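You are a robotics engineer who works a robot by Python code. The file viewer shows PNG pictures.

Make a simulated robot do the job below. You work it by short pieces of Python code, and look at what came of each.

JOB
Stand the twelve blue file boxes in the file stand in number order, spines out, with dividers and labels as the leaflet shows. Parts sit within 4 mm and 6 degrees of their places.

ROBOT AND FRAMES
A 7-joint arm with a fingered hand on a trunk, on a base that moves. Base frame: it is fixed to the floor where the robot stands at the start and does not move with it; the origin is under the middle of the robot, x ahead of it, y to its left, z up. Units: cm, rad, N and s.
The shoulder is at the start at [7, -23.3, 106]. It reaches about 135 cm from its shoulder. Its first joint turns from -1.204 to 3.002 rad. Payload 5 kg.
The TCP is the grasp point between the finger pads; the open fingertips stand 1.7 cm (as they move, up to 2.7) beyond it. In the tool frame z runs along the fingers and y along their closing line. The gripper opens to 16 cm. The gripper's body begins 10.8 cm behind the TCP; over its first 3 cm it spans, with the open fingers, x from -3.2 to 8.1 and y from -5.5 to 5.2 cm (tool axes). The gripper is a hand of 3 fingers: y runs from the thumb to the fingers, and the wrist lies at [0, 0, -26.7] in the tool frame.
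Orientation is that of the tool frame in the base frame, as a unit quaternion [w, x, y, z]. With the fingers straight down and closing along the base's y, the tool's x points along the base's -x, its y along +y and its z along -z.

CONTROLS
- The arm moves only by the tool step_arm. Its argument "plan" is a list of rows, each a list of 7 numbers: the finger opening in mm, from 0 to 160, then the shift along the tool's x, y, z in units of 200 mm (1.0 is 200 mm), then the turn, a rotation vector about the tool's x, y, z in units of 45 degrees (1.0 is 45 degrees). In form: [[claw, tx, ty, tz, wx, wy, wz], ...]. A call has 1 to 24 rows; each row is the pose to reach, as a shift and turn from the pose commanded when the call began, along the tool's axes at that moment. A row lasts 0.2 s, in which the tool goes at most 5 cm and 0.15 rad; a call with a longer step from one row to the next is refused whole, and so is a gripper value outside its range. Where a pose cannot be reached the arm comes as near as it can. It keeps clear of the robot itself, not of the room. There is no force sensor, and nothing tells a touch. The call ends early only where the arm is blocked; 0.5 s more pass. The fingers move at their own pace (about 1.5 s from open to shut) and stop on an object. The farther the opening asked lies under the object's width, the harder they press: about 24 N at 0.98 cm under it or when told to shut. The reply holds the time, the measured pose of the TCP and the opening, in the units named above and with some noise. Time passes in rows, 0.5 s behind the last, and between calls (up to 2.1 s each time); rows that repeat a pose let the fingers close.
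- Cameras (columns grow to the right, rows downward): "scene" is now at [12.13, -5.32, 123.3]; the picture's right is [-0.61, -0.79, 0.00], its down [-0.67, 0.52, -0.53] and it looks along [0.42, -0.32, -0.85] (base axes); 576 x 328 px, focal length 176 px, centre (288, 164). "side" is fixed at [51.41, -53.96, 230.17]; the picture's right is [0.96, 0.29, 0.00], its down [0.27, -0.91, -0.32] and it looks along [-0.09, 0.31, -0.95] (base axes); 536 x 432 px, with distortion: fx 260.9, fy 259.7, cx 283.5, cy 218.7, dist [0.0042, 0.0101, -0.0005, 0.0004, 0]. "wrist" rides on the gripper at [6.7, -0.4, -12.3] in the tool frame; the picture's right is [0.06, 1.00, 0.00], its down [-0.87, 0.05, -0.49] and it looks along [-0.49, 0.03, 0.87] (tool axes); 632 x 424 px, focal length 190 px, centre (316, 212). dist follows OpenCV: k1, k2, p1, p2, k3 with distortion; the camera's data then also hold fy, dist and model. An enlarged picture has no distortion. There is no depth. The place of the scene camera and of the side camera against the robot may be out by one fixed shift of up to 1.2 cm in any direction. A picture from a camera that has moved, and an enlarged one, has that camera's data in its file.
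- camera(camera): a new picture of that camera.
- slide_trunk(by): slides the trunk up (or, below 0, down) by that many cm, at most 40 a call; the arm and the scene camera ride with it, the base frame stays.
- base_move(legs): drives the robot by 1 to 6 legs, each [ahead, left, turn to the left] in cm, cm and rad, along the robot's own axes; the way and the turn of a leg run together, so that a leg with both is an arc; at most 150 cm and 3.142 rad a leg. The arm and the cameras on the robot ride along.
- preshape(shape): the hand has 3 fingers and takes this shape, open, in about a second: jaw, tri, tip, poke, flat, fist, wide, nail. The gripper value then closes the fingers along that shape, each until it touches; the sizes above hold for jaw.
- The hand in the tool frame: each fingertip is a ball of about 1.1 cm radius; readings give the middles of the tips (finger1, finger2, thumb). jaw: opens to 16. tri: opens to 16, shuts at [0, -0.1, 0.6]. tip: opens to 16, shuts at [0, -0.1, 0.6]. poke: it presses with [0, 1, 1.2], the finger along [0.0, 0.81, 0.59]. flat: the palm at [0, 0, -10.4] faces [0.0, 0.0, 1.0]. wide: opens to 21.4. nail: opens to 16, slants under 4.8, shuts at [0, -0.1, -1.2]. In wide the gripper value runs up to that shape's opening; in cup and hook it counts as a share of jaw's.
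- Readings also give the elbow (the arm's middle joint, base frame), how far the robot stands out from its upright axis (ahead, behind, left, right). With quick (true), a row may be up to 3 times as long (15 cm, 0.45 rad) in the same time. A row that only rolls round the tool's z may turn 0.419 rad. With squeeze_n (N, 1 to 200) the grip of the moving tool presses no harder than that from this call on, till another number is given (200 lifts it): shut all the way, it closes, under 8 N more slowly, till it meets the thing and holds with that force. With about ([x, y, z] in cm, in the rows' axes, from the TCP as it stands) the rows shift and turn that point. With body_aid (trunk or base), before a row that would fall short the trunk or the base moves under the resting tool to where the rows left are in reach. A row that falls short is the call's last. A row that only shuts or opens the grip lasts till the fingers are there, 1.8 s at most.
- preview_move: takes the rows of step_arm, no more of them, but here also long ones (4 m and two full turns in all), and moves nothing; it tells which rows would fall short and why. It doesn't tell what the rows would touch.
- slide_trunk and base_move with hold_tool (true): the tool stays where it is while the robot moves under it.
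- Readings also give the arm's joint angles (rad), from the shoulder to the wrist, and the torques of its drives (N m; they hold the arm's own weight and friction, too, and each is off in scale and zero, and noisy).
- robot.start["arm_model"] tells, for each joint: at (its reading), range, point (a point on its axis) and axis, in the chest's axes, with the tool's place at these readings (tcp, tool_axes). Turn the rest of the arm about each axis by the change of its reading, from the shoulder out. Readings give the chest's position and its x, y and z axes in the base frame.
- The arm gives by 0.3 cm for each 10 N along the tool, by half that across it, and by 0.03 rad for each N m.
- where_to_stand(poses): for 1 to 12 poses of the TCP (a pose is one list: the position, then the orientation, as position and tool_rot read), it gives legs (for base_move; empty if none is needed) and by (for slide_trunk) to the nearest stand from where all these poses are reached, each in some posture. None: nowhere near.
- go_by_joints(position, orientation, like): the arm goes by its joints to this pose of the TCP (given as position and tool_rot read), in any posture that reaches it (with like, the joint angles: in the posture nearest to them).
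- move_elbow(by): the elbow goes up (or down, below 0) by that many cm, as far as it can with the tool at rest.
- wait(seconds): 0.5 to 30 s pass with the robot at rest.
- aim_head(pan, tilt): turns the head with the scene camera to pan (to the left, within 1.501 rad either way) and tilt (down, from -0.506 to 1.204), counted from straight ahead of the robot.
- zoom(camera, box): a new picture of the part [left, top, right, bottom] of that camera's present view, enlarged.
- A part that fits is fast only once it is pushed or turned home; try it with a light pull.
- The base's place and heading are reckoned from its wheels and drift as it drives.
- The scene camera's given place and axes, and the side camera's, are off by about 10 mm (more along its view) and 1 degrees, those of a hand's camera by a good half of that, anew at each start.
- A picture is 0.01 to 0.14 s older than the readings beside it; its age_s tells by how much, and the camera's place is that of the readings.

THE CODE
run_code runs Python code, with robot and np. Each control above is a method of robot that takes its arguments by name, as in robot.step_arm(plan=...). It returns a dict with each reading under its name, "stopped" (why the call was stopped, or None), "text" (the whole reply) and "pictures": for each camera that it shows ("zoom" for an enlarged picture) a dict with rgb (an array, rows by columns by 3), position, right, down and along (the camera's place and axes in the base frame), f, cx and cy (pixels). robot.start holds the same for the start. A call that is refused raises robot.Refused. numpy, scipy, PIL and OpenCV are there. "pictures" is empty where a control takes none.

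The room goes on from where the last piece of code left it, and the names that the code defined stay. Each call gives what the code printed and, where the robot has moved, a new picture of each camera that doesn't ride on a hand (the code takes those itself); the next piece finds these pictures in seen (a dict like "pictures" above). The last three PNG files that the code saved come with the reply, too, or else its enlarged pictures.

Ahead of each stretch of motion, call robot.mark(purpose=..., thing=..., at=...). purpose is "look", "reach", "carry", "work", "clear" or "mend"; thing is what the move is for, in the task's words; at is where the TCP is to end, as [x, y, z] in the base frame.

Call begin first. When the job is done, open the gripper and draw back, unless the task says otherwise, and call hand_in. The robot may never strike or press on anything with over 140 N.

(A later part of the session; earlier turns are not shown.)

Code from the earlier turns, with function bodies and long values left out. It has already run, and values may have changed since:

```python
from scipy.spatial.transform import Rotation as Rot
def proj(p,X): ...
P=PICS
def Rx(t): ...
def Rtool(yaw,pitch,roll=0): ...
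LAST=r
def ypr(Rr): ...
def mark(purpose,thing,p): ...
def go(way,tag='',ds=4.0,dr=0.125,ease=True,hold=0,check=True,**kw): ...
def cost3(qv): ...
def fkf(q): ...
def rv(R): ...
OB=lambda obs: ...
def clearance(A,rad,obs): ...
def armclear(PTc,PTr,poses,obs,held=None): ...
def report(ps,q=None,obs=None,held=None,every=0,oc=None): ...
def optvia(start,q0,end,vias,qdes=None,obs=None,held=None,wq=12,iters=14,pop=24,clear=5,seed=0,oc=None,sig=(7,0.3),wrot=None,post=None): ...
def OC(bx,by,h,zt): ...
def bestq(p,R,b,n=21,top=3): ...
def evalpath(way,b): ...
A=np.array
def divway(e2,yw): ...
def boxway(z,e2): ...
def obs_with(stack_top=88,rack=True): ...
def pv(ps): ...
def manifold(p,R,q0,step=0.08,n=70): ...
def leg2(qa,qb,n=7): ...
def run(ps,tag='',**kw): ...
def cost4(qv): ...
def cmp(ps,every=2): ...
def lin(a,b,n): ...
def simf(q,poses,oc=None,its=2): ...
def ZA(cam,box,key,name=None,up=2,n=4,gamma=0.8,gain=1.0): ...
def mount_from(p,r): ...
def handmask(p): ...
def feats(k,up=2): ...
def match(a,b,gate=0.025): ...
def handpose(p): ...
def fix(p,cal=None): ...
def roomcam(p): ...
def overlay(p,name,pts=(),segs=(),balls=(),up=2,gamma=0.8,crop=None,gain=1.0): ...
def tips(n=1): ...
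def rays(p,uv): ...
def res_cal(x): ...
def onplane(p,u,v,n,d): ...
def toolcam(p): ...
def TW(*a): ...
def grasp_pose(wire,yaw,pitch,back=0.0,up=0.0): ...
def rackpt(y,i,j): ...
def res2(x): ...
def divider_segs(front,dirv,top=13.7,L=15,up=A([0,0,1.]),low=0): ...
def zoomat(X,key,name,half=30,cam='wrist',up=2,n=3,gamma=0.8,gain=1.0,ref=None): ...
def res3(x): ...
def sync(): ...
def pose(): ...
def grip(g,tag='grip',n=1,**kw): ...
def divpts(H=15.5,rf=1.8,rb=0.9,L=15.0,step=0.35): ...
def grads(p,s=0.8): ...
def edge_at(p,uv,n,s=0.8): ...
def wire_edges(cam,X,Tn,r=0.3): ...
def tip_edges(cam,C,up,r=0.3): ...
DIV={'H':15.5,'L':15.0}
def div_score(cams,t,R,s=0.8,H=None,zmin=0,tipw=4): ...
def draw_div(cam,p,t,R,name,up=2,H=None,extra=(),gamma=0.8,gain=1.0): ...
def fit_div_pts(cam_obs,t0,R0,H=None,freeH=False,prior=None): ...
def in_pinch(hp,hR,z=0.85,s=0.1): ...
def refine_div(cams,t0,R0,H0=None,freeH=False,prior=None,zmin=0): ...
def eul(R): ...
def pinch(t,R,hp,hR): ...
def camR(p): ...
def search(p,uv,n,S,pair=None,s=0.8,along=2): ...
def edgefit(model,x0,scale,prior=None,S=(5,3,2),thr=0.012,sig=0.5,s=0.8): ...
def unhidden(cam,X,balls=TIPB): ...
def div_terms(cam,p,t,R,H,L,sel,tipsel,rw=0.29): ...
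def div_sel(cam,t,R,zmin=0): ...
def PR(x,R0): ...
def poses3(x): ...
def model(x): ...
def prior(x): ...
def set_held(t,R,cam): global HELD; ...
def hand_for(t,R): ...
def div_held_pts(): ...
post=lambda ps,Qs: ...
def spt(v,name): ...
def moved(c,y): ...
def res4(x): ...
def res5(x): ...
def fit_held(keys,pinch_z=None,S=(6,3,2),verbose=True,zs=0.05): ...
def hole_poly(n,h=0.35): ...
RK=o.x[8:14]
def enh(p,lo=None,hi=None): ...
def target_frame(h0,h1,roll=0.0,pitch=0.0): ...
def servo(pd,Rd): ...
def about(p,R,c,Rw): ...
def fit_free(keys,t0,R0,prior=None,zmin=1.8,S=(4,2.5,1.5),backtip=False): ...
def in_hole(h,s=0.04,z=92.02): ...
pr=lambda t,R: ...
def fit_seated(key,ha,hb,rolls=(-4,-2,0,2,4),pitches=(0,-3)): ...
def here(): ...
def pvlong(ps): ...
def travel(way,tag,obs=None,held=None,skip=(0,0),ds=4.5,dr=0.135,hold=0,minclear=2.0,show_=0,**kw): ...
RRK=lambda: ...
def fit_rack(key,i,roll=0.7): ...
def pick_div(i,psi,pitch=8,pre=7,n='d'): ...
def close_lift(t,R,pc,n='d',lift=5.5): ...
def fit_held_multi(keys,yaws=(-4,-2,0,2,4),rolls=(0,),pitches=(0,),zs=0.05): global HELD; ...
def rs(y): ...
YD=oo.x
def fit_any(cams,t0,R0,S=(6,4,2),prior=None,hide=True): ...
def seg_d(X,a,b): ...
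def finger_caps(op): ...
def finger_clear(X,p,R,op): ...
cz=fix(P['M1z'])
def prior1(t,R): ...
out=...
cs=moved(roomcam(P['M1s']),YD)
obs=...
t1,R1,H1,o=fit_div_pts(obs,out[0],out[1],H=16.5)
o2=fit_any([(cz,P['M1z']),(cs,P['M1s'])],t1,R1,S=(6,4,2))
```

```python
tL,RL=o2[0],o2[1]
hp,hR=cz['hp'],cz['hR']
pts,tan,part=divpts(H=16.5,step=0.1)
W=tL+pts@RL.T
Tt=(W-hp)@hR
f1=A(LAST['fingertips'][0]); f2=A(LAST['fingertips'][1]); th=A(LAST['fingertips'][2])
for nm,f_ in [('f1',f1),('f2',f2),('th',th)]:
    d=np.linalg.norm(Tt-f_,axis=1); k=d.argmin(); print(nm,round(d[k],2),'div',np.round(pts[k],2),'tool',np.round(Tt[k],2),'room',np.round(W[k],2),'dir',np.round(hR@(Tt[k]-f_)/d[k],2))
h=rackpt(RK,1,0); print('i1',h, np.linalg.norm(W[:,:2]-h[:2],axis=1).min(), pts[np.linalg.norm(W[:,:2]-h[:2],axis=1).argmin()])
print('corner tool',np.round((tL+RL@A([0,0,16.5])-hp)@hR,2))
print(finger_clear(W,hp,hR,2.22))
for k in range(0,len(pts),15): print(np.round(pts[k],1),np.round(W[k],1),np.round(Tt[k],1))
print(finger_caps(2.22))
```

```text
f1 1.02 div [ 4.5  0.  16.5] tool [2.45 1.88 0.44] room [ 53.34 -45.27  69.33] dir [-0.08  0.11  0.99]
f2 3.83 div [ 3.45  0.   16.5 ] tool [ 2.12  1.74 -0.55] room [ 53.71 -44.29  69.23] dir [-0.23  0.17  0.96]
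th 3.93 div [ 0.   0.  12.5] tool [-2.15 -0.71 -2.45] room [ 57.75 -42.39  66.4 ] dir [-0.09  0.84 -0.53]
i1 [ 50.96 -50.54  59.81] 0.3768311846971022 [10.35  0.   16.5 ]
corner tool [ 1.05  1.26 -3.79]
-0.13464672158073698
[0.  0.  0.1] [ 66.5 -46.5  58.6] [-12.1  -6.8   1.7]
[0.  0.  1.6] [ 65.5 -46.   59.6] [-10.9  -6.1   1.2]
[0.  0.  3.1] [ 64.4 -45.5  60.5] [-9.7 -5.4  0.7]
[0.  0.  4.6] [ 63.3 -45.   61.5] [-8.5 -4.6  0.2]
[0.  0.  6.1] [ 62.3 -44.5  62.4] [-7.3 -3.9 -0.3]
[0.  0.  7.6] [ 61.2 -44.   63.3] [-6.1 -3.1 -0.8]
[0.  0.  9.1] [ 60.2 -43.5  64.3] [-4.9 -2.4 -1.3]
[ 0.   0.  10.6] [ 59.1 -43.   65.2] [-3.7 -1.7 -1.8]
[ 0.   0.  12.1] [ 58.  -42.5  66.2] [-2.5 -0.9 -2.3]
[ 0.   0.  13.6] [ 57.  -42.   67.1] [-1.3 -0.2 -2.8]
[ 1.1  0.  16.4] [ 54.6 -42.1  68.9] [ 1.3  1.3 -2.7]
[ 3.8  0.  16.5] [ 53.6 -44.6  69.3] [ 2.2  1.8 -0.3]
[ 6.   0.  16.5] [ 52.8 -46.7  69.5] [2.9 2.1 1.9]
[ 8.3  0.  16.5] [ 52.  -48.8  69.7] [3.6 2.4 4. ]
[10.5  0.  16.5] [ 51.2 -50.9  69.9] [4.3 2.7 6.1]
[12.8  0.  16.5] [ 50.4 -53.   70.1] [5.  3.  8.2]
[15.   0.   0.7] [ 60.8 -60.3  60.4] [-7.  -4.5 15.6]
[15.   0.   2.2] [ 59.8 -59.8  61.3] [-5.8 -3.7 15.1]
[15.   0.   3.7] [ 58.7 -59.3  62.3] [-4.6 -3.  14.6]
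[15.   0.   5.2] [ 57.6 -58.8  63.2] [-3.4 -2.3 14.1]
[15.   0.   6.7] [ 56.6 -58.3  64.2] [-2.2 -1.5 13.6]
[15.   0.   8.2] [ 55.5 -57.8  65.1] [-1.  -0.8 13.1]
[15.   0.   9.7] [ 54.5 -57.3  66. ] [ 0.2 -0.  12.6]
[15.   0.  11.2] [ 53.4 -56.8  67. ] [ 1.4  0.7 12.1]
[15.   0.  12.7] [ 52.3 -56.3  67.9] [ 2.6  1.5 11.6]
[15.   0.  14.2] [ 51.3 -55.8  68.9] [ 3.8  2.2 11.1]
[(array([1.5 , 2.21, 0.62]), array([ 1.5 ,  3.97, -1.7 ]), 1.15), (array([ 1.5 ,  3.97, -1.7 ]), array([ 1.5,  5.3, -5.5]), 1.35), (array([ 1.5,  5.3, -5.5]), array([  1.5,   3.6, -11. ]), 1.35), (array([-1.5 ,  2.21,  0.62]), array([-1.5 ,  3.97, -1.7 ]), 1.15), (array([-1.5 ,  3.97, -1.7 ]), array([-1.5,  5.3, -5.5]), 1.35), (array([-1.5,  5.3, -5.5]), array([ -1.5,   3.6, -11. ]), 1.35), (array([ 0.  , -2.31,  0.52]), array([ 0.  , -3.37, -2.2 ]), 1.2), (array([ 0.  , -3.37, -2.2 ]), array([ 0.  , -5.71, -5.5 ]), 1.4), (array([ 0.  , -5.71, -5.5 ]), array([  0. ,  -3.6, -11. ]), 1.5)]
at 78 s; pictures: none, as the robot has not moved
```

```python
def div_from(F,B,lean):
    x=(B-F)/np.linalg.norm(B-F); y=np.cross([0,0,1.],x); y/=np.linalg.norm(y); z=np.cross(x,y)
    return F,np.c_[x,y,z]@Rx(np.radians(lean)) if False else np.c_[x,y,z]@Rot.from_rotvec([np.radians(lean),0,0]).as_matrix()
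F0=tL.copy(); B0=tL+RL@A([15,0,0.])
print(eul(div_from(F0,B0,51.03)[1]))
def rack_wire(i):
    h0,h1=rackpt(RK,i,0),rackpt(RK,i,1)
    t,R=div_from(h0-A([0,0,2.3]),h1-A([0,0,2.3]),0); return t+pts[::3]@R.T
RW={i:rack_wire(i) for i in (0,1,4)}
from scipy.spatial import cKDTree
def wd(Wa,Wb): return cKDTree(Wb).query(Wa)[0].min()-0.6
Cd=A([4.5,0,16.5]); C0=tL+RL@Cd; f1r=hp+hR@f1; off=f1r-C0
def mkB(F,Bxy):
    B=A([Bxy[0],Bxy[1],B0[2]]); d=B-F; dz=d[2]; h=np.sqrt(225-dz*dz); u=d[:2]/np.linalg.norm(d[:2]); return A([*(F[:2]+u*h),B0[2]])
keysD=[(F0,B0,51.03,(-96.9,8.9,20.3)),(F0,B0,42,(-96.9,9,18)),(F0+A([-0.7,-0.1,0]),B0,33,(-96.5,9,16)),(F0+A([-2.5,-0.2,0]),B0+A([0,-0.3,0]),24,(-96,9,13)),(F0+A([-4.5,-0.2,0]),B0+A([-0.2,-0.8,0]),16,(-95,9,10)),(F0+A([-6.3,-0.2,0]),B0+A([-0.4,-1,0]),10,(-94,9,8))]
way=[]
for F,B,ln,yp in keysD:
    B=mkB(F,B); t,R=div_from(F,B,ln); Wk=t+pts@R.T
    Rh=Rtool(*yp); ph=(t+R@Cd+off)-Rh@f1
    print(np.round(F,1),np.round(B,1),ln,'hand',np.round(ph,2),'wire-i1 %.2f i4 %.2f'%(wd(Wk,RW[1]),wd(Wk,RW[4])),'hand-i1 %.2f i4 %.2f'%(finger_clear(RW[1],ph,Rh,2.22),finger_clear(RW[4],ph,Rh,2.22)),'own %.2f'%finger_clear(Wk[(pts[:,0]<1.5)],ph,Rh,2.22), 'leg(tool)',np.round((t+R@A([0,0,13.5])-ph)@Rh,1))
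    way.append((22,ph,Rh))
print(here(), hp)
```

```text
[-110.65   -5.33   51.03]
[ 66.6 -46.5  58.6] [ 61.3 -60.5  60. ] 51.03 hand [ 56.02 -44.9   67.77] wire-i1 -0.22 i4 3.40 hand-i1 4.62 i4 7.95 own 1.48 leg(tool) [-1.3 -0.2 -2.8]
[ 66.6 -46.5  58.6] [ 61.3 -60.5  60. ] 42 hand [ 57.73 -45.35  69.55] wire-i1 1.49 i4 3.40 hand-i1 5.17 i4 6.25 own 1.46 leg(tool) [-1.5  0.1 -2.8]
[ 65.9 -46.6  58.6] [ 61.2 -60.8  60. ] 33 hand [ 58.97 -46.4   71.04] wire-i1 1.85 i4 3.26 hand-i1 5.40 i4 4.61 own 1.35 leg(tool) [-1.6  0.5 -2.9]
[ 64.1 -46.7  58.6] [ 61.2 -61.4  60. ] 24 hand [ 59.48 -47.96  72.14] wire-i1 3.58 i4 3.62 hand-i1 5.13 i4 3.45 own 1.00 leg(tool) [-1.5  1.3 -3.1]
[ 62.1 -46.7  58.6] [ 61.1 -61.6  60. ] 16 hand [ 59.86 -48.86  72.8 ] wire-i1 5.35 i4 4.82 hand-i1 4.87 i4 2.74 own 0.64 leg(tool) [-1.5  2.  -3.2]
[ 60.3 -46.7  58.6] [ 60.9 -61.6  60. ] 10 hand [ 60.01 -49.2   73.11] wire-i1 6.21 i4 5.83 hand-i1 4.82 i4 2.50 own 0.34 leg(tool) [-1.5  2.6 -3.2]
(22.0, array([ 56.05, -44.87,  67.79]), array([[-0.36, -0.92, -0.12],
       [-0.11,  0.16, -0.98],
       [ 0.93, -0.34, -0.16]])) [ 56.02 -44.9   67.77]
at 78 s; pictures: none, as the robot has not moved
```

```python
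mark('mend','divider',way[3][1])
r=go(way[1:4],'raise',ds=0.9,dr=0.05)
def look_div(key,t0,R0,box=[220,60,420,340],S=(8,4,2),side=True,name='d'):
    ZA('wrist',box,key+'z',None); cz=fix(P[key+'z']); cams=[(cz,P[key+'z'])]
    if side:
        ZA('side',[215,275,305,348],key+'s',None); cs=moved(roomcam(P[key+'s']),YD); cams.append((cs,P[key+'s']))
    o=fit_any(cams,t0,R0,S=S)
    t,R=o[0],o[1]
    print('F',np.round(t,2),'B',np.round(t+R@A([15,0,0]),2),'eul',eul(R),'hand',np.round(cz['hp'],2),ypr(cz['hR']))
    draw_div(cz,P[key+'z'],t,R,name+'w.png')
    if side: draw_div(cs,P[key+'s'],t,R,name+'s.png')
    return t,R,cz
F,B,ln,_=keysD[3]; t0,R0=div_from(F,mkB(F,B),ln)
tL,RL,cz=look_div('M2',t0,R0)
```

```text
raise t 80.2 stop None room [ 59.29 -47.78  72.14] ypr [-95.96   9.33  13.05] open 2.26 q [0.92 0.41 1.13 1.   0.97 0.31 1.29] el [28. 13. 77.] zc 105.84
   model [0.92 0.42 1.13 0.97 0.97 0.32 1.3 ]
F [ 64.18 -46.39  58.59] B [ 61.32 -61.06  59.87] eul [-101.04   -4.89   23.94] hand [ 59.34 -47.84  72.14] [-96.08   9.34  13.  ]
at 80 s; pictures: scene, side, dw.png, ds.png
```

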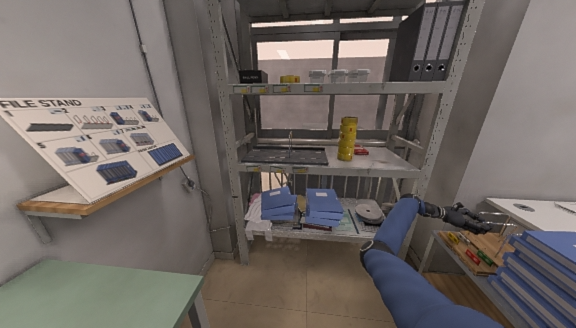

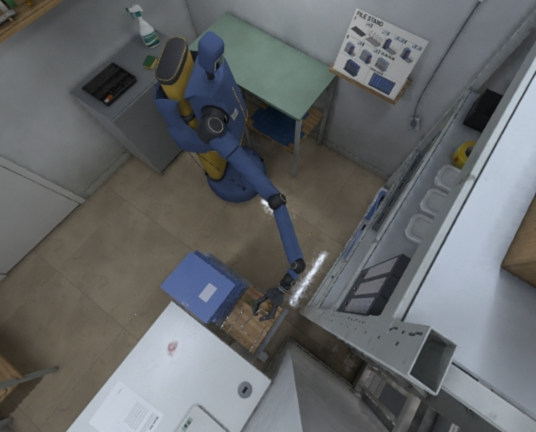

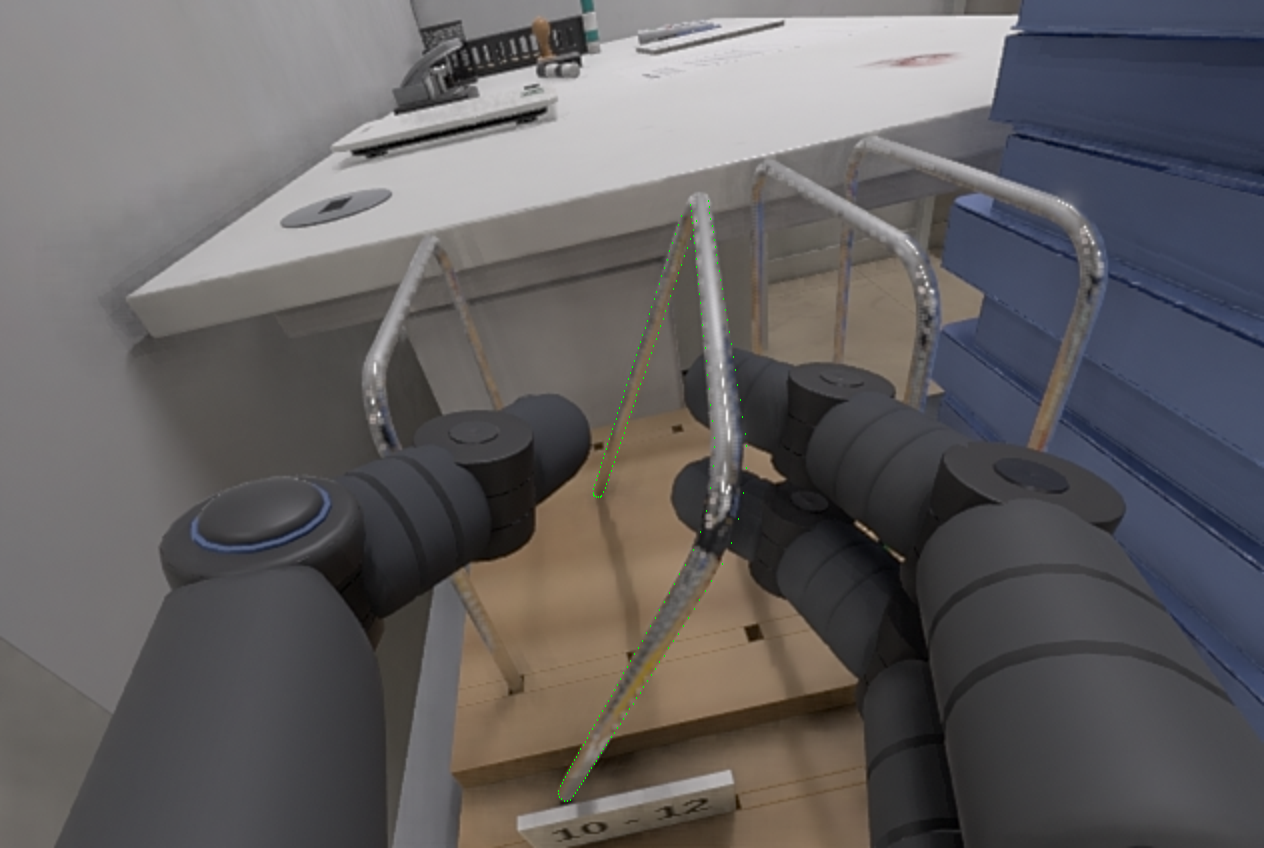

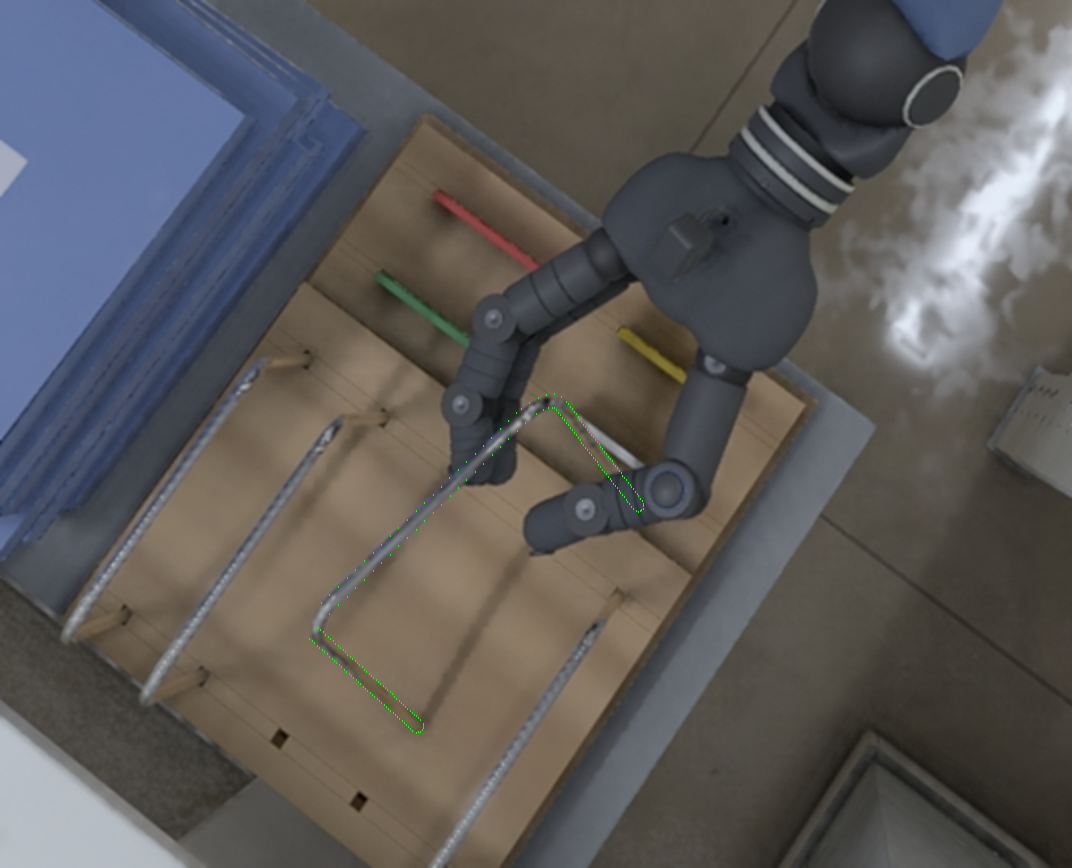

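```python
def contact(t,R,c):
    W=t+pts@R.T; f1=A(LAST['fingertips'][0]); fr=c['hp']+c['hR']@f1
    d=np.linalg.norm(W-fr,axis=1); k=d.argmin(); return pts[k],fr-W[k],f1
Cd,off,f1=contact(tL,RL,cz); print(Cd,off)
F0=tL.copy(); B0=tL+RL@A([15,0,0.])
way=[]
for dF,dB,ln,yp in [((-2.0,-0.1),(-0.1,-0.3),16,(-95,9,10)),((-4.0,-0.2),(-0.2,-0.5),8,(-93,9,7))]:
    F=F0+A([*dF,0]); B=mkB(F,B0+A([*dB,0])); t,R=div_from(F,B,ln); Wk=t+pts@R.T
    Rh=Rtool(*yp); ph=(t+R@Cd+off)-Rh@f1+A([0,0,0.05])
    print(np.round(F,1),np.round(B,1),ln,'hand',np.round(ph,2),'hand-i4 %.2f'%(finger_clear(RW[4],ph,Rh,2.22)),'own %.2f'%finger_clear(Wk[(pts[:,0]<1.5)],ph,Rh,2.22))
    way.append((22,ph,Rh))
mark('mend','divider',way[-1][1])
r=go(way,'raise2',ds=0.6,dr=0.04)
tL,RL,cz=look_div('M3',t,R)
print(contact(tL,RL,cz))
```

```text
[ 4.5  0.  16.5] [-0.04 -0.14 -1.  ]
[ 62.2 -46.5  58.6] [ 61.2 -61.4  59.9] 16 hand [ 59.72 -48.85  72.84] hand-i4 2.87 own 0.86
[ 60.2 -46.6  58.6] [ 61.1 -61.5  59.9] 8 hand [ 60.28 -49.25  73.2 ] hand-i4 2.26 own 0.55
raise2 t 81.6 stop None room [ 60.13 -49.24  73.21] ypr [-93.13   9.11   6.84] open 2.26 q [0.89 0.43 1.09 1.01 0.95 0.24 1.18] el [27. 12. 76.] zc 105.83
   model [0.9  0.44 1.09 0.99 0.95 0.24 1.19]
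F [ 60.11 -46.29  58.5 ] B [ 61.59 -61.16  59.75] eul [-84.31  -4.8    7.98] hand [ 60.29 -49.2   73.11] [-93.03   9.17   6.9 ]
(array([ 4.65,  0.  , 16.5 ]), array([-0.1 , -0.14, -0.95]), array([1.48, 2.04, 0.64]))
at 82 s; pictures: scene, side, dw.png, ds.png
```

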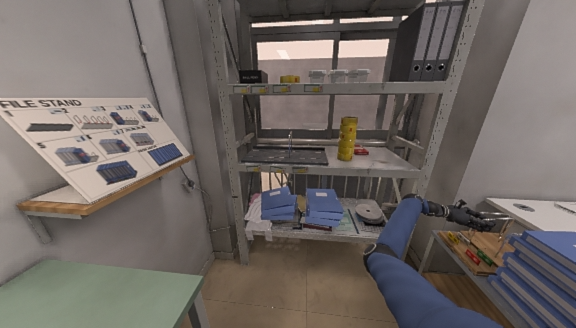

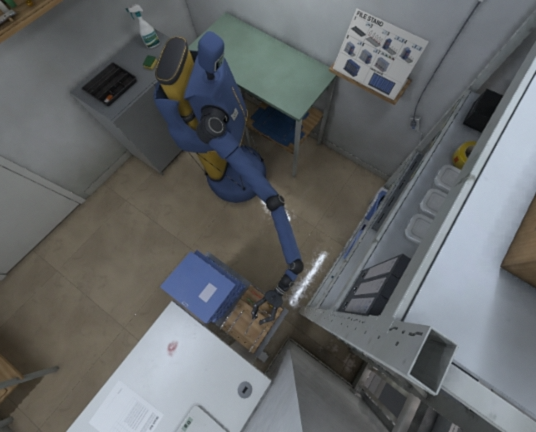

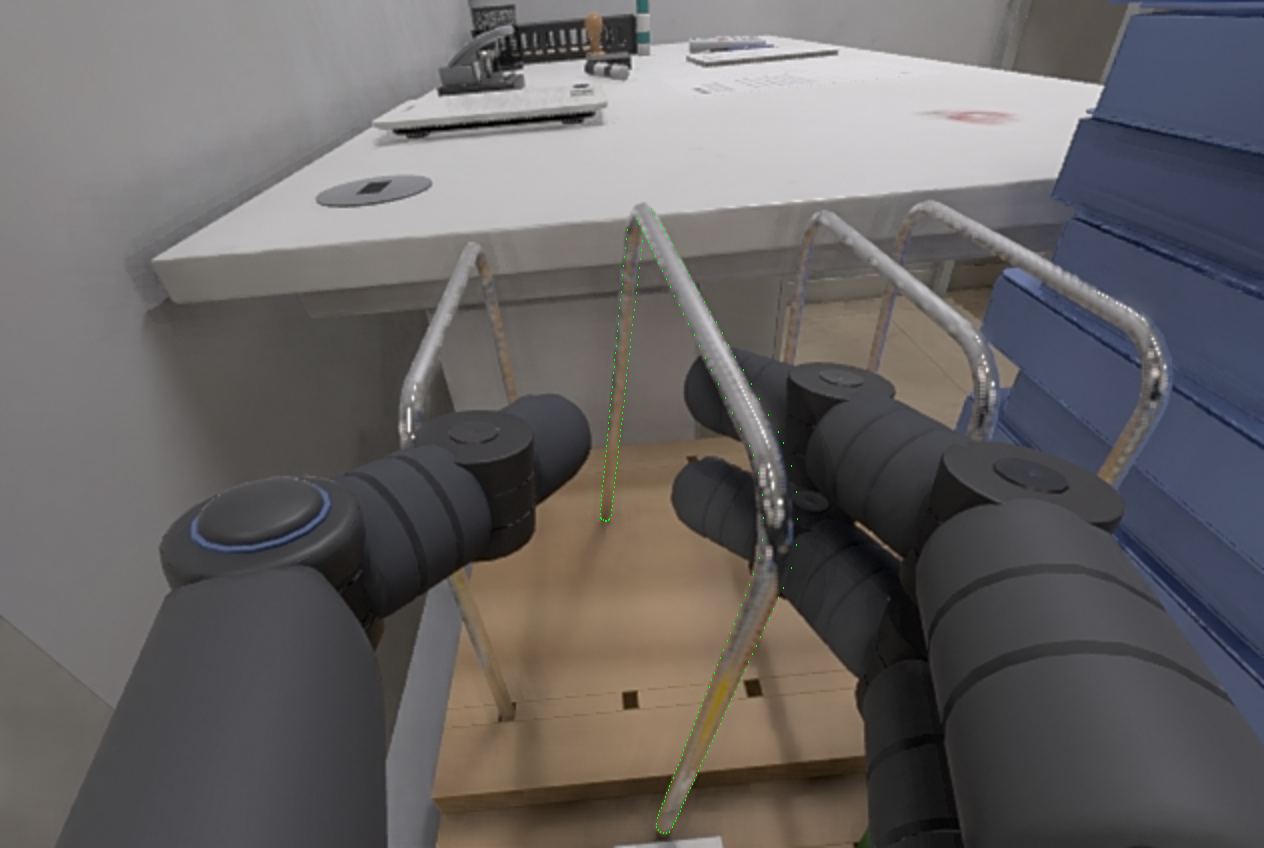

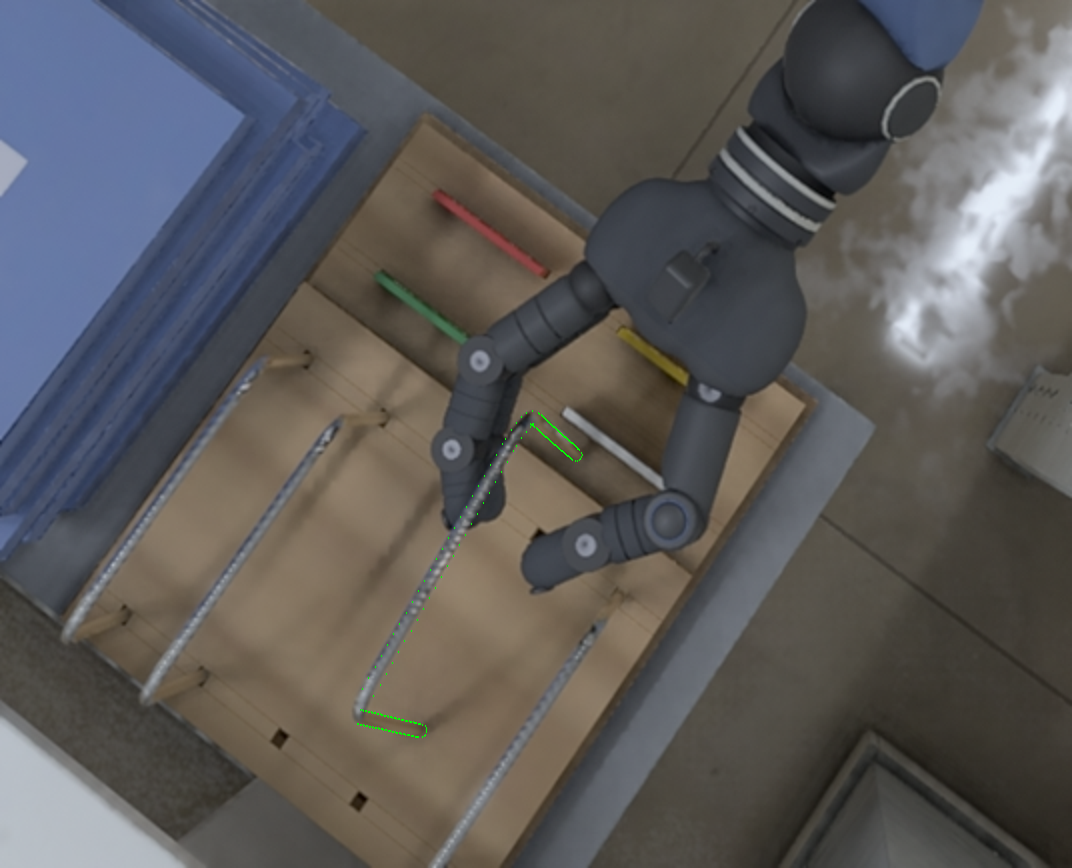

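```python
from scipy.optimize import brentq
F0=tL+A([0,0,0.25]); B0=tL+RL@A([15,0,0.])+A([0,0,0.25])
tt,Rt=div_from(F0,B0,5.0)
Wt=tt+pts@Rt.T
def fclear_side(X,p,R,op):
    T_=(X-p)@R; best=9
    for a,b,rr in finger_caps(op)[:6]:
        ab=b-a; s=np.clip(((T_-a)@ab)/(ab@ab),0,1); best=min(best,(np.linalg.norm(T_-(a+s[:,None]*ab),axis=1)-rr-0.3).min())
    return best
Rg=Rtool(-92,9.5,5.0)
print('now leg in tool',np.round((tL+RL@A([0,0,13.5])-cz['hp'])@cz['hR'],2))
way=[]
for hgt,zt in [(12.3,-3.4),(11.6,-2.8),(11.5,-2.0),(11.4,-1.3),(11.3,-0.6),(11.2,0.0),(11.2,0.5)]:
    X=tt+Rt@A([0,0,hgt])
    fn=lambda y: fclear_side(Wt[pts[:,0]<0.5],X-Rg@A([0,y,zt]),Rg,2.22)
    y=brentq(fn,-0.5,[4.5 if zt<-2.5 else 3.2 if zt<-1 else 2.0][0])
    p=X-Rg@A([0,y,zt]); way.append((22,p,Rg))
    print(hgt,zt,'y %.2f'%y,np.round(p,2),'i4 %.2f'%finger_clear(RW[4],p,Rg,2.22),'whole own %.2f'%finger_clear(Wt,p,Rg,2.22))
```

```text
now leg in tool [-1.57  2.57 -3.46]
12.3 -3.4 y 2.71 [ 61.51 -48.86  70.63] i4 1.18 whole own 0.30
11.6 -2.8 y 2.50 [ 61.39 -48.31  70.02] i4 1.55 whole own 0.30
11.5 -2.0 y 2.11 [ 61.04 -47.51  70.02] i4 2.32 whole own 0.30
11.4 -1.3 y 1.58 [ 60.55 -46.8   69.99] i4 3.16 whole own 0.30
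11.3 -0.6 y 1.05 [ 60.05 -46.09  69.96] i4 4.01 whole own 0.30
11.2 0.0 y 0.80 [ 59.84 -45.5   69.94] i4 4.59 whole own 0.30
11.2 0.5 y 0.80 [ 59.85 -45.    70.02] i4 4.96 whole own 0.30
at 82 s; pictures: none, as the robot has not moved
```

```python
w2=[(22,A([60.75,-49.1,72.0]),Rtool(-92.5,9.3,6)),(22,A([61.3,-48.4,70.4]),Rg)]+way[2:]
mark('mend','divider',w2[-1][1])
r=go(w2,'slide',ds=0.6,dr=0.04)
tL,RL,cz=look_div('M4',tt,Rt,box=[220,40,420,340])
print(pinch(tL,RL,cz['hp'],cz['hR']))
```

```text
slide t 84.8 stop None room [ 59.67 -45.    70.11] ypr [-92.23   9.49   5.14] open 2.28 q [0.84 0.36 1.07 1.08 0.97 0.21 1.17] el [25. 15. 73.] zc 105.87
   model [0.85 0.36 1.09 1.06 0.96 0.23 1.16]
F [ 60.02 -45.35  58.78] B [ 61.07 -60.3   59.58] eul [-85.99  -3.06   4.24] hand [ 59.61 -45.06  70.04] [-92.04   9.34   5.18]
[ 0.    0.47 -0.23]
at 86 s; pictures: scene, side, dw.png, ds.png
```

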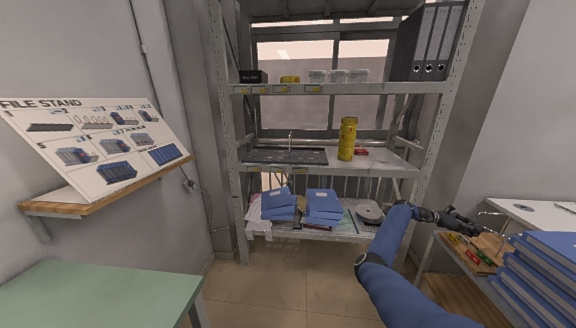

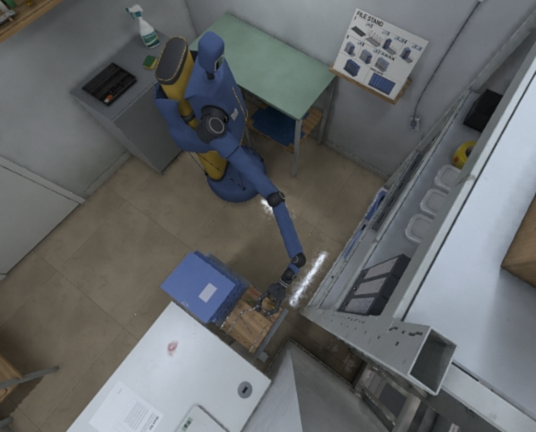

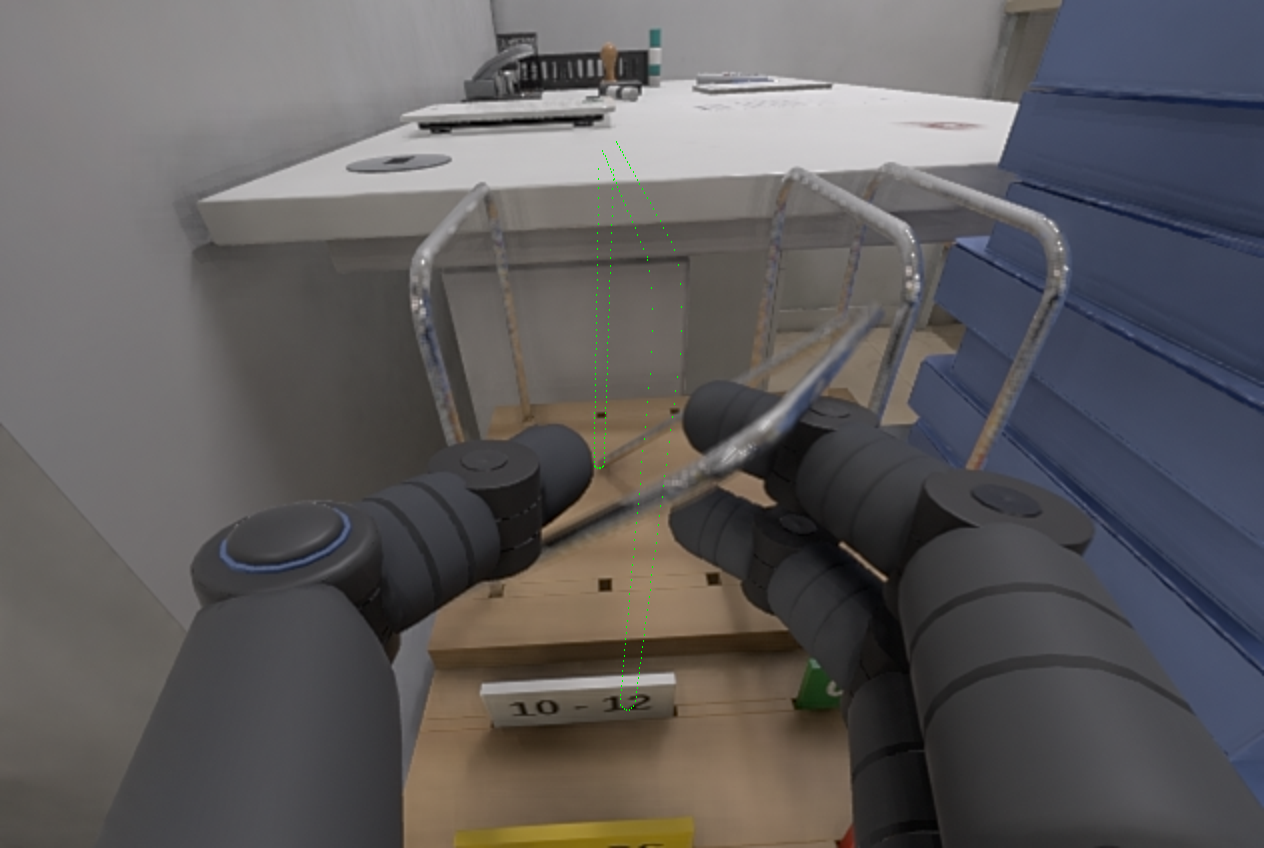

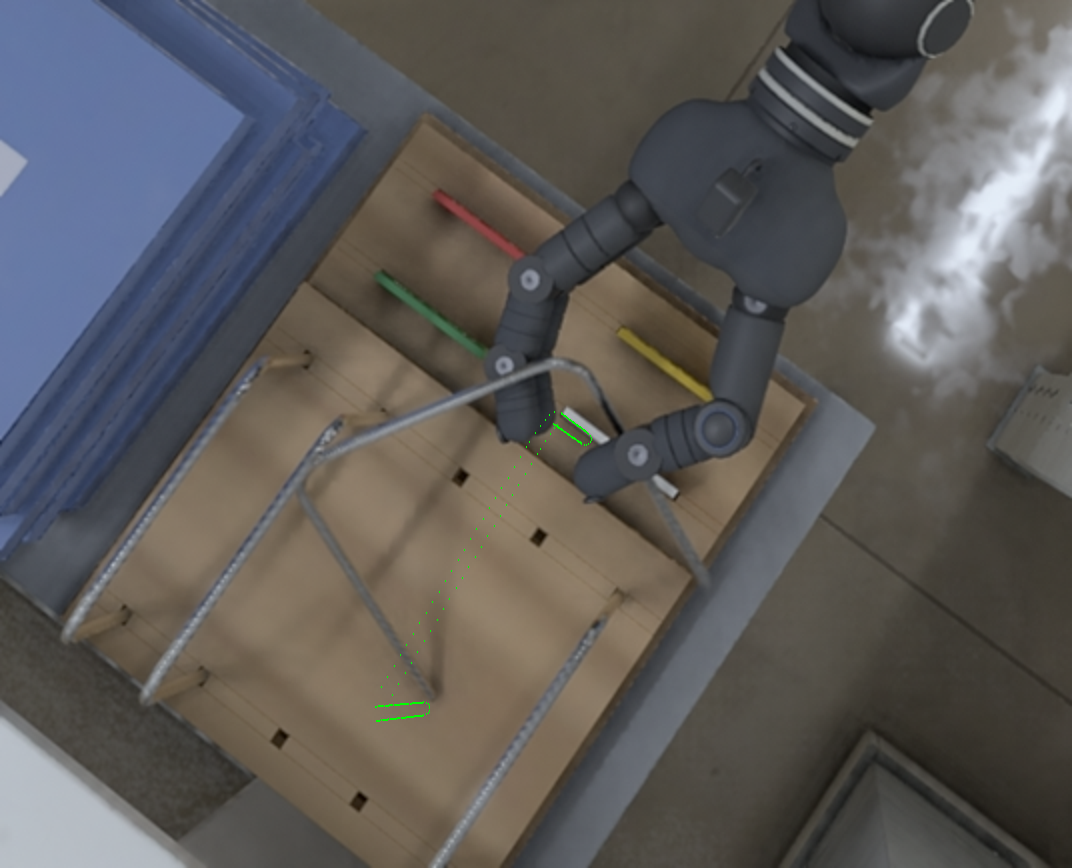

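```python
ZA('wrist',[190,100,450,330],'M5z','m5z.png'); ZA('side',[215,275,305,348],'M5s','m5s.png'); ZA('scene',[430,195,526,275],'M5h','m5h.png')
print(robot.camera(camera='wrist')['time_s'])
```

```text
Traceback (most recent call last):
  File "code109", line 2, in <module>
    print(robot.camera(camera='wrist')['time_s'])
          ~~~~~~~~~~~~~~~~~~~~~~~~~~~~^^^^^^^^^^
KeyError: 'time_s'
at 86 s; pictures: m5z.png, m5s.png, m5h.png
```

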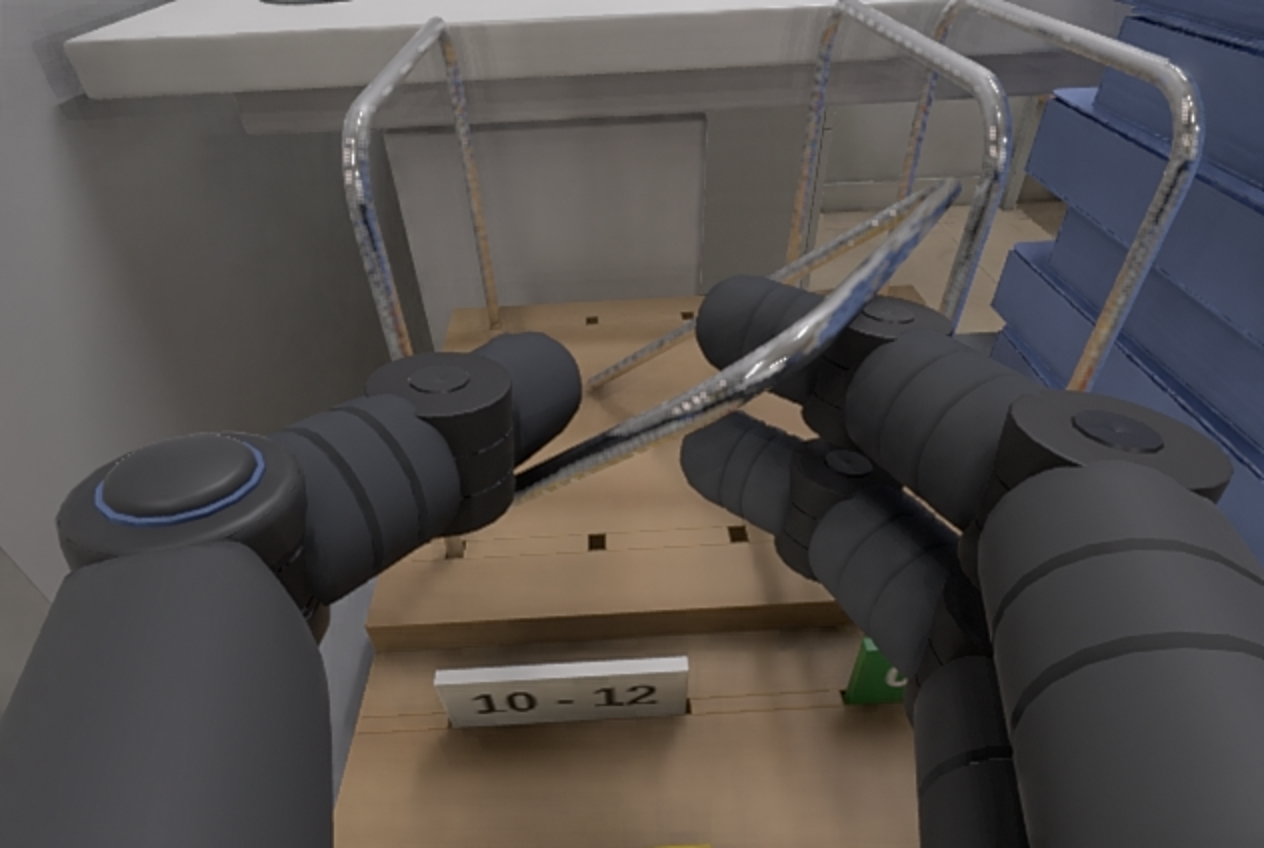

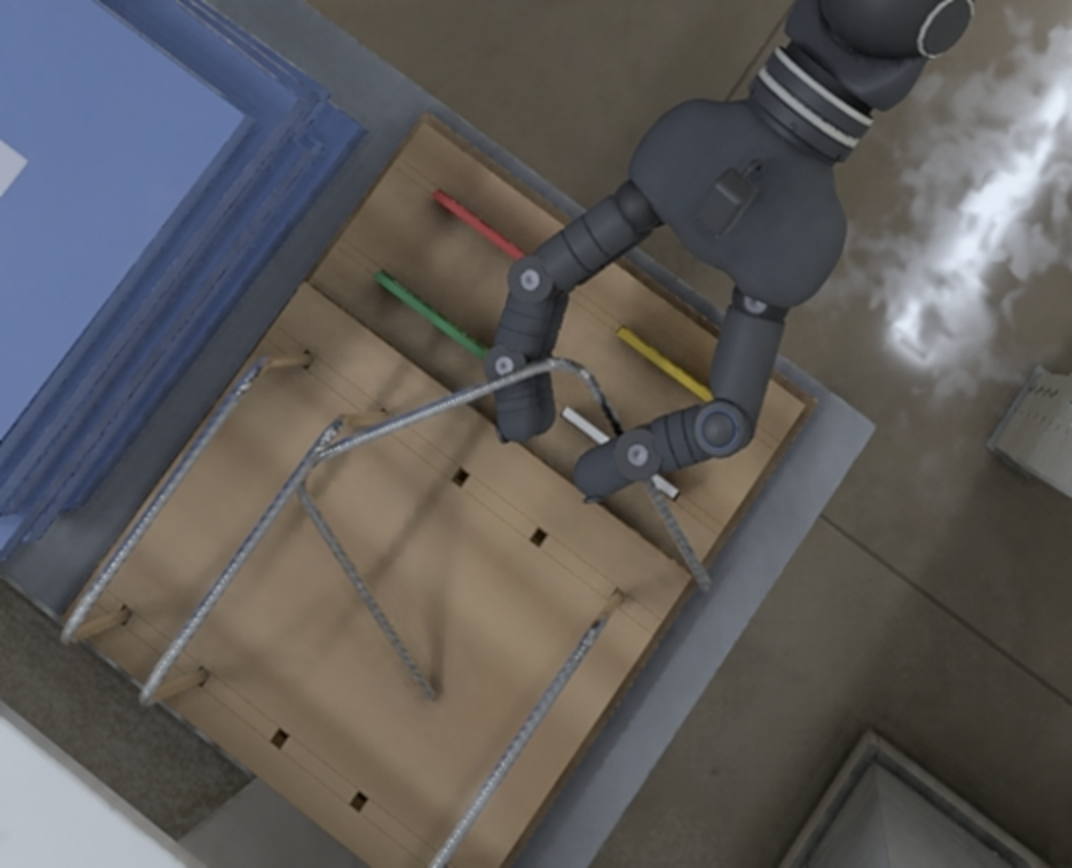

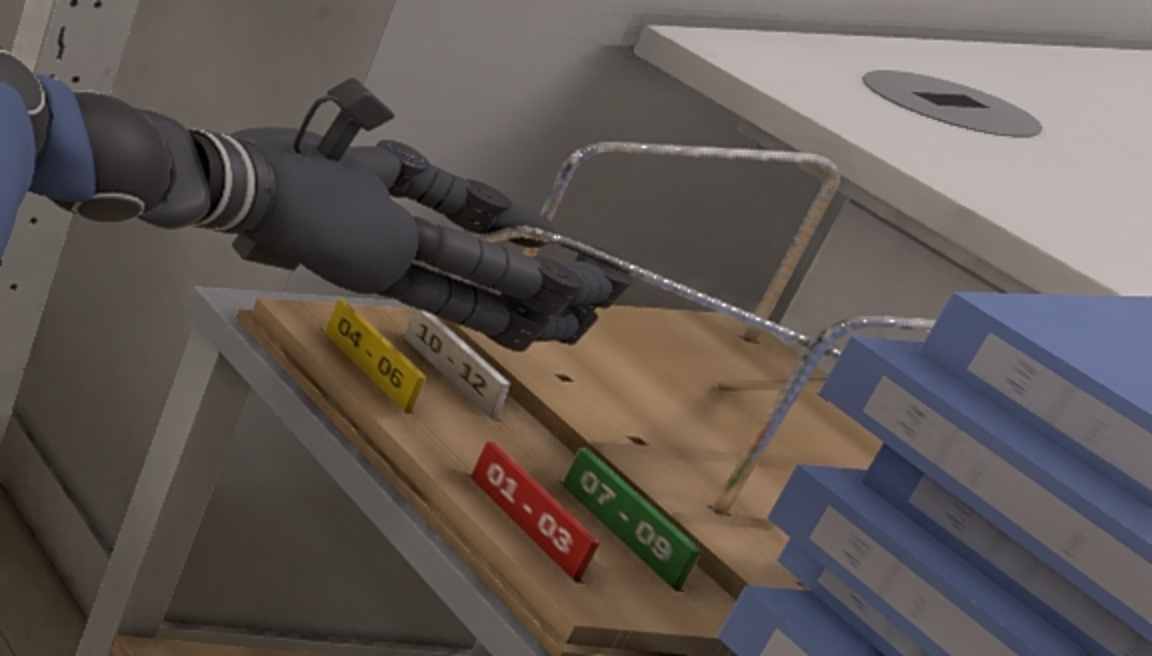

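```python
cz=fix(P['M5z']); cs=moved(roomcam(P['M5s']),YD)
obs=[(cz,0,530/2,488/2),(cz,0,620/2,440/2),(cz,2,850/2,295/2),(cz,2,930/2,210/2),(cz,3,880/2,225/2),(cz,3,650/2,352/2),(cz,'b',594/2,386/2)]
obs+=[(cs,'f',706/2,585/2),(cs,'b',433/2,694/2),(cs,0,610/2,412/2),(cs,2,480/2,390/2),(cs,2,360/2,438/2),(cs,3,320/2,520/2)]
t0,R0=div_from(A([68,-47,63.]),A([61.3,-60,60.]),55)
t1,R1,H1,o=fit_div_pts(obs,t0,R0,H=16.5)
o2=fit_any([(cz,P['M5z']),(cs,P['M5s'])],t1,R1,S=(6,4,2))
tL,RL=o2[0],o2[1]
print(tL,eul(RL),tL+RL@A([15,0,0]))
draw_div(cz,P['M5z'],tL,RL,'dw.png'); draw_div(cs,P['M5s'],tL,RL,'ds.png')
hp,hR=cz['hp'],cz['hR']; W=tL+pts@RL.T; Tt=(W-hp)@hR
for k in range(0,len(pts),12): print(np.round(pts[k],1),np.round(W[k],1),np.round(Tt[k],1), round(finger_clear(W[k:k+1],hp,hR,2.25),2))
print('i1',wd(W,RW[1]),'i4',wd(W,RW[4]))
```

```text
[ 68.94 -47.16  62.38] [-123.29    8.92   48.75] [ 60.81 -59.55  60.05]
[0.  0.  0.1] [ 68.9 -47.1  62.4] [-8.  -8.6  2.9] 9.31
[0.  0.  1.3] [ 68.1 -46.7  63.2] [-7.3 -7.9  2.4] 8.13
[0.  0.  2.5] [ 67.2 -46.3  64. ] [-6.5 -7.1  2. ] 6.97
[0.  0.  3.7] [ 66.4 -46.   64.8] [-5.7 -6.3  1.5] 5.8
[0.  0.  4.9] [ 65.6 -45.6  65.6] [-4.9 -5.6  1. ] 4.65
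[0.  0.  6.1] [ 64.8 -45.2  66.4] [-4.1 -4.8  0.5] 3.52
[0.  0.  7.3] [ 63.9 -44.8  67.1] [-3.3 -4.   0. ] 2.42
[0.  0.  8.5] [ 63.1 -44.4  67.9] [-2.5 -3.3 -0.5] 1.4
[0.  0.  9.7] [ 62.3 -44.   68.7] [-1.8 -2.5 -0.9] 0.6
[ 0.   0.  10.9] [ 61.5 -43.6  69.5] [-1.  -1.7 -1.4] 0.39
[ 0.   0.  12.1] [ 60.7 -43.2  70.3] [-0.2 -1.  -1.9] 0.95
[ 0.   0.  13.3] [ 59.8 -42.8  71. ] [ 0.6 -0.2 -2.4] 1.84
[ 0.   0.  14.5] [ 59.  -42.4  71.8] [ 1.4  0.6 -2.9] 2.27
[ 2.4  0.  16.5] [ 56.3 -43.7  72.8] [ 2.8  3.1 -1.6] 0.21
[ 4.2  0.  16.5] [ 55.4 -45.2  72.5] [ 2.8  4.  -0.1] 0.49
[ 6.   0.  16.5] [ 54.4 -46.7  72.2] [2.9 4.9 1.5] 1.83
[ 7.8  0.  16.5] [ 53.4 -48.2  71.9] [2.9 5.8 3. ] 3.39
[ 9.6  0.  16.5] [ 52.4 -49.7  71.6] [3.  6.8 4.5] 5.03
[11.4  0.  16.5] [ 51.5 -51.2  71.4] [3.  7.7 6.1] 6.73
[13.2  0.  16.5] [ 50.5 -52.7  71.1] [3.1 8.6 7.6] 8.46
[15.   0.   0.7] [ 60.3 -59.3  60.5] [-7.2 -0.6 15.6] 15.09
[15.   0.   1.9] [ 59.5 -58.9  61.3] [-6.4  0.2 15.1] 14.26
[15.   0.   3.1] [ 58.7 -58.5  62.1] [-5.6  0.9 14.6] 13.48
[15.   0.   4.3] [ 57.9 -58.1  62.9] [-4.8  1.7 14.1] 12.76
[15.   0.   5.5] [ 57.  -57.7  63.6] [-4.1  2.5 13.6] 12.11
[15.   0.   6.7] [ 56.2 -57.4  64.4] [-3.3  3.3 13.1] 11.54
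[15.   0.   7.9] [ 55.4 -57.   65.2] [-2.5  4.  12.7] 11.06
[15.   0.   9.1] [ 54.6 -56.6  66. ] [-1.7  4.8 12.2] 10.69
[15.   0.  10.3] [ 53.8 -56.2  66.8] [-0.9  5.6 11.7] 10.43
[15.   0.  11.5] [ 52.9 -55.8  67.5] [-0.1  6.3 11.2] 10.28
[15.   0.  12.7] [ 52.1 -55.4  68.3] [ 0.7  7.1 10.7] 10.09
[15.   0.  13.9] [ 51.3 -55.   69.1] [ 1.4  7.9 10.2] 9.99
[15.   0.  15.1] [ 50.5 -54.6  69.9] [2.2 8.6 9.8] 10.02
i1 0.17550300644351025 i4 3.6369034902128807
at 86 s; pictures: dw.png, ds.png
```

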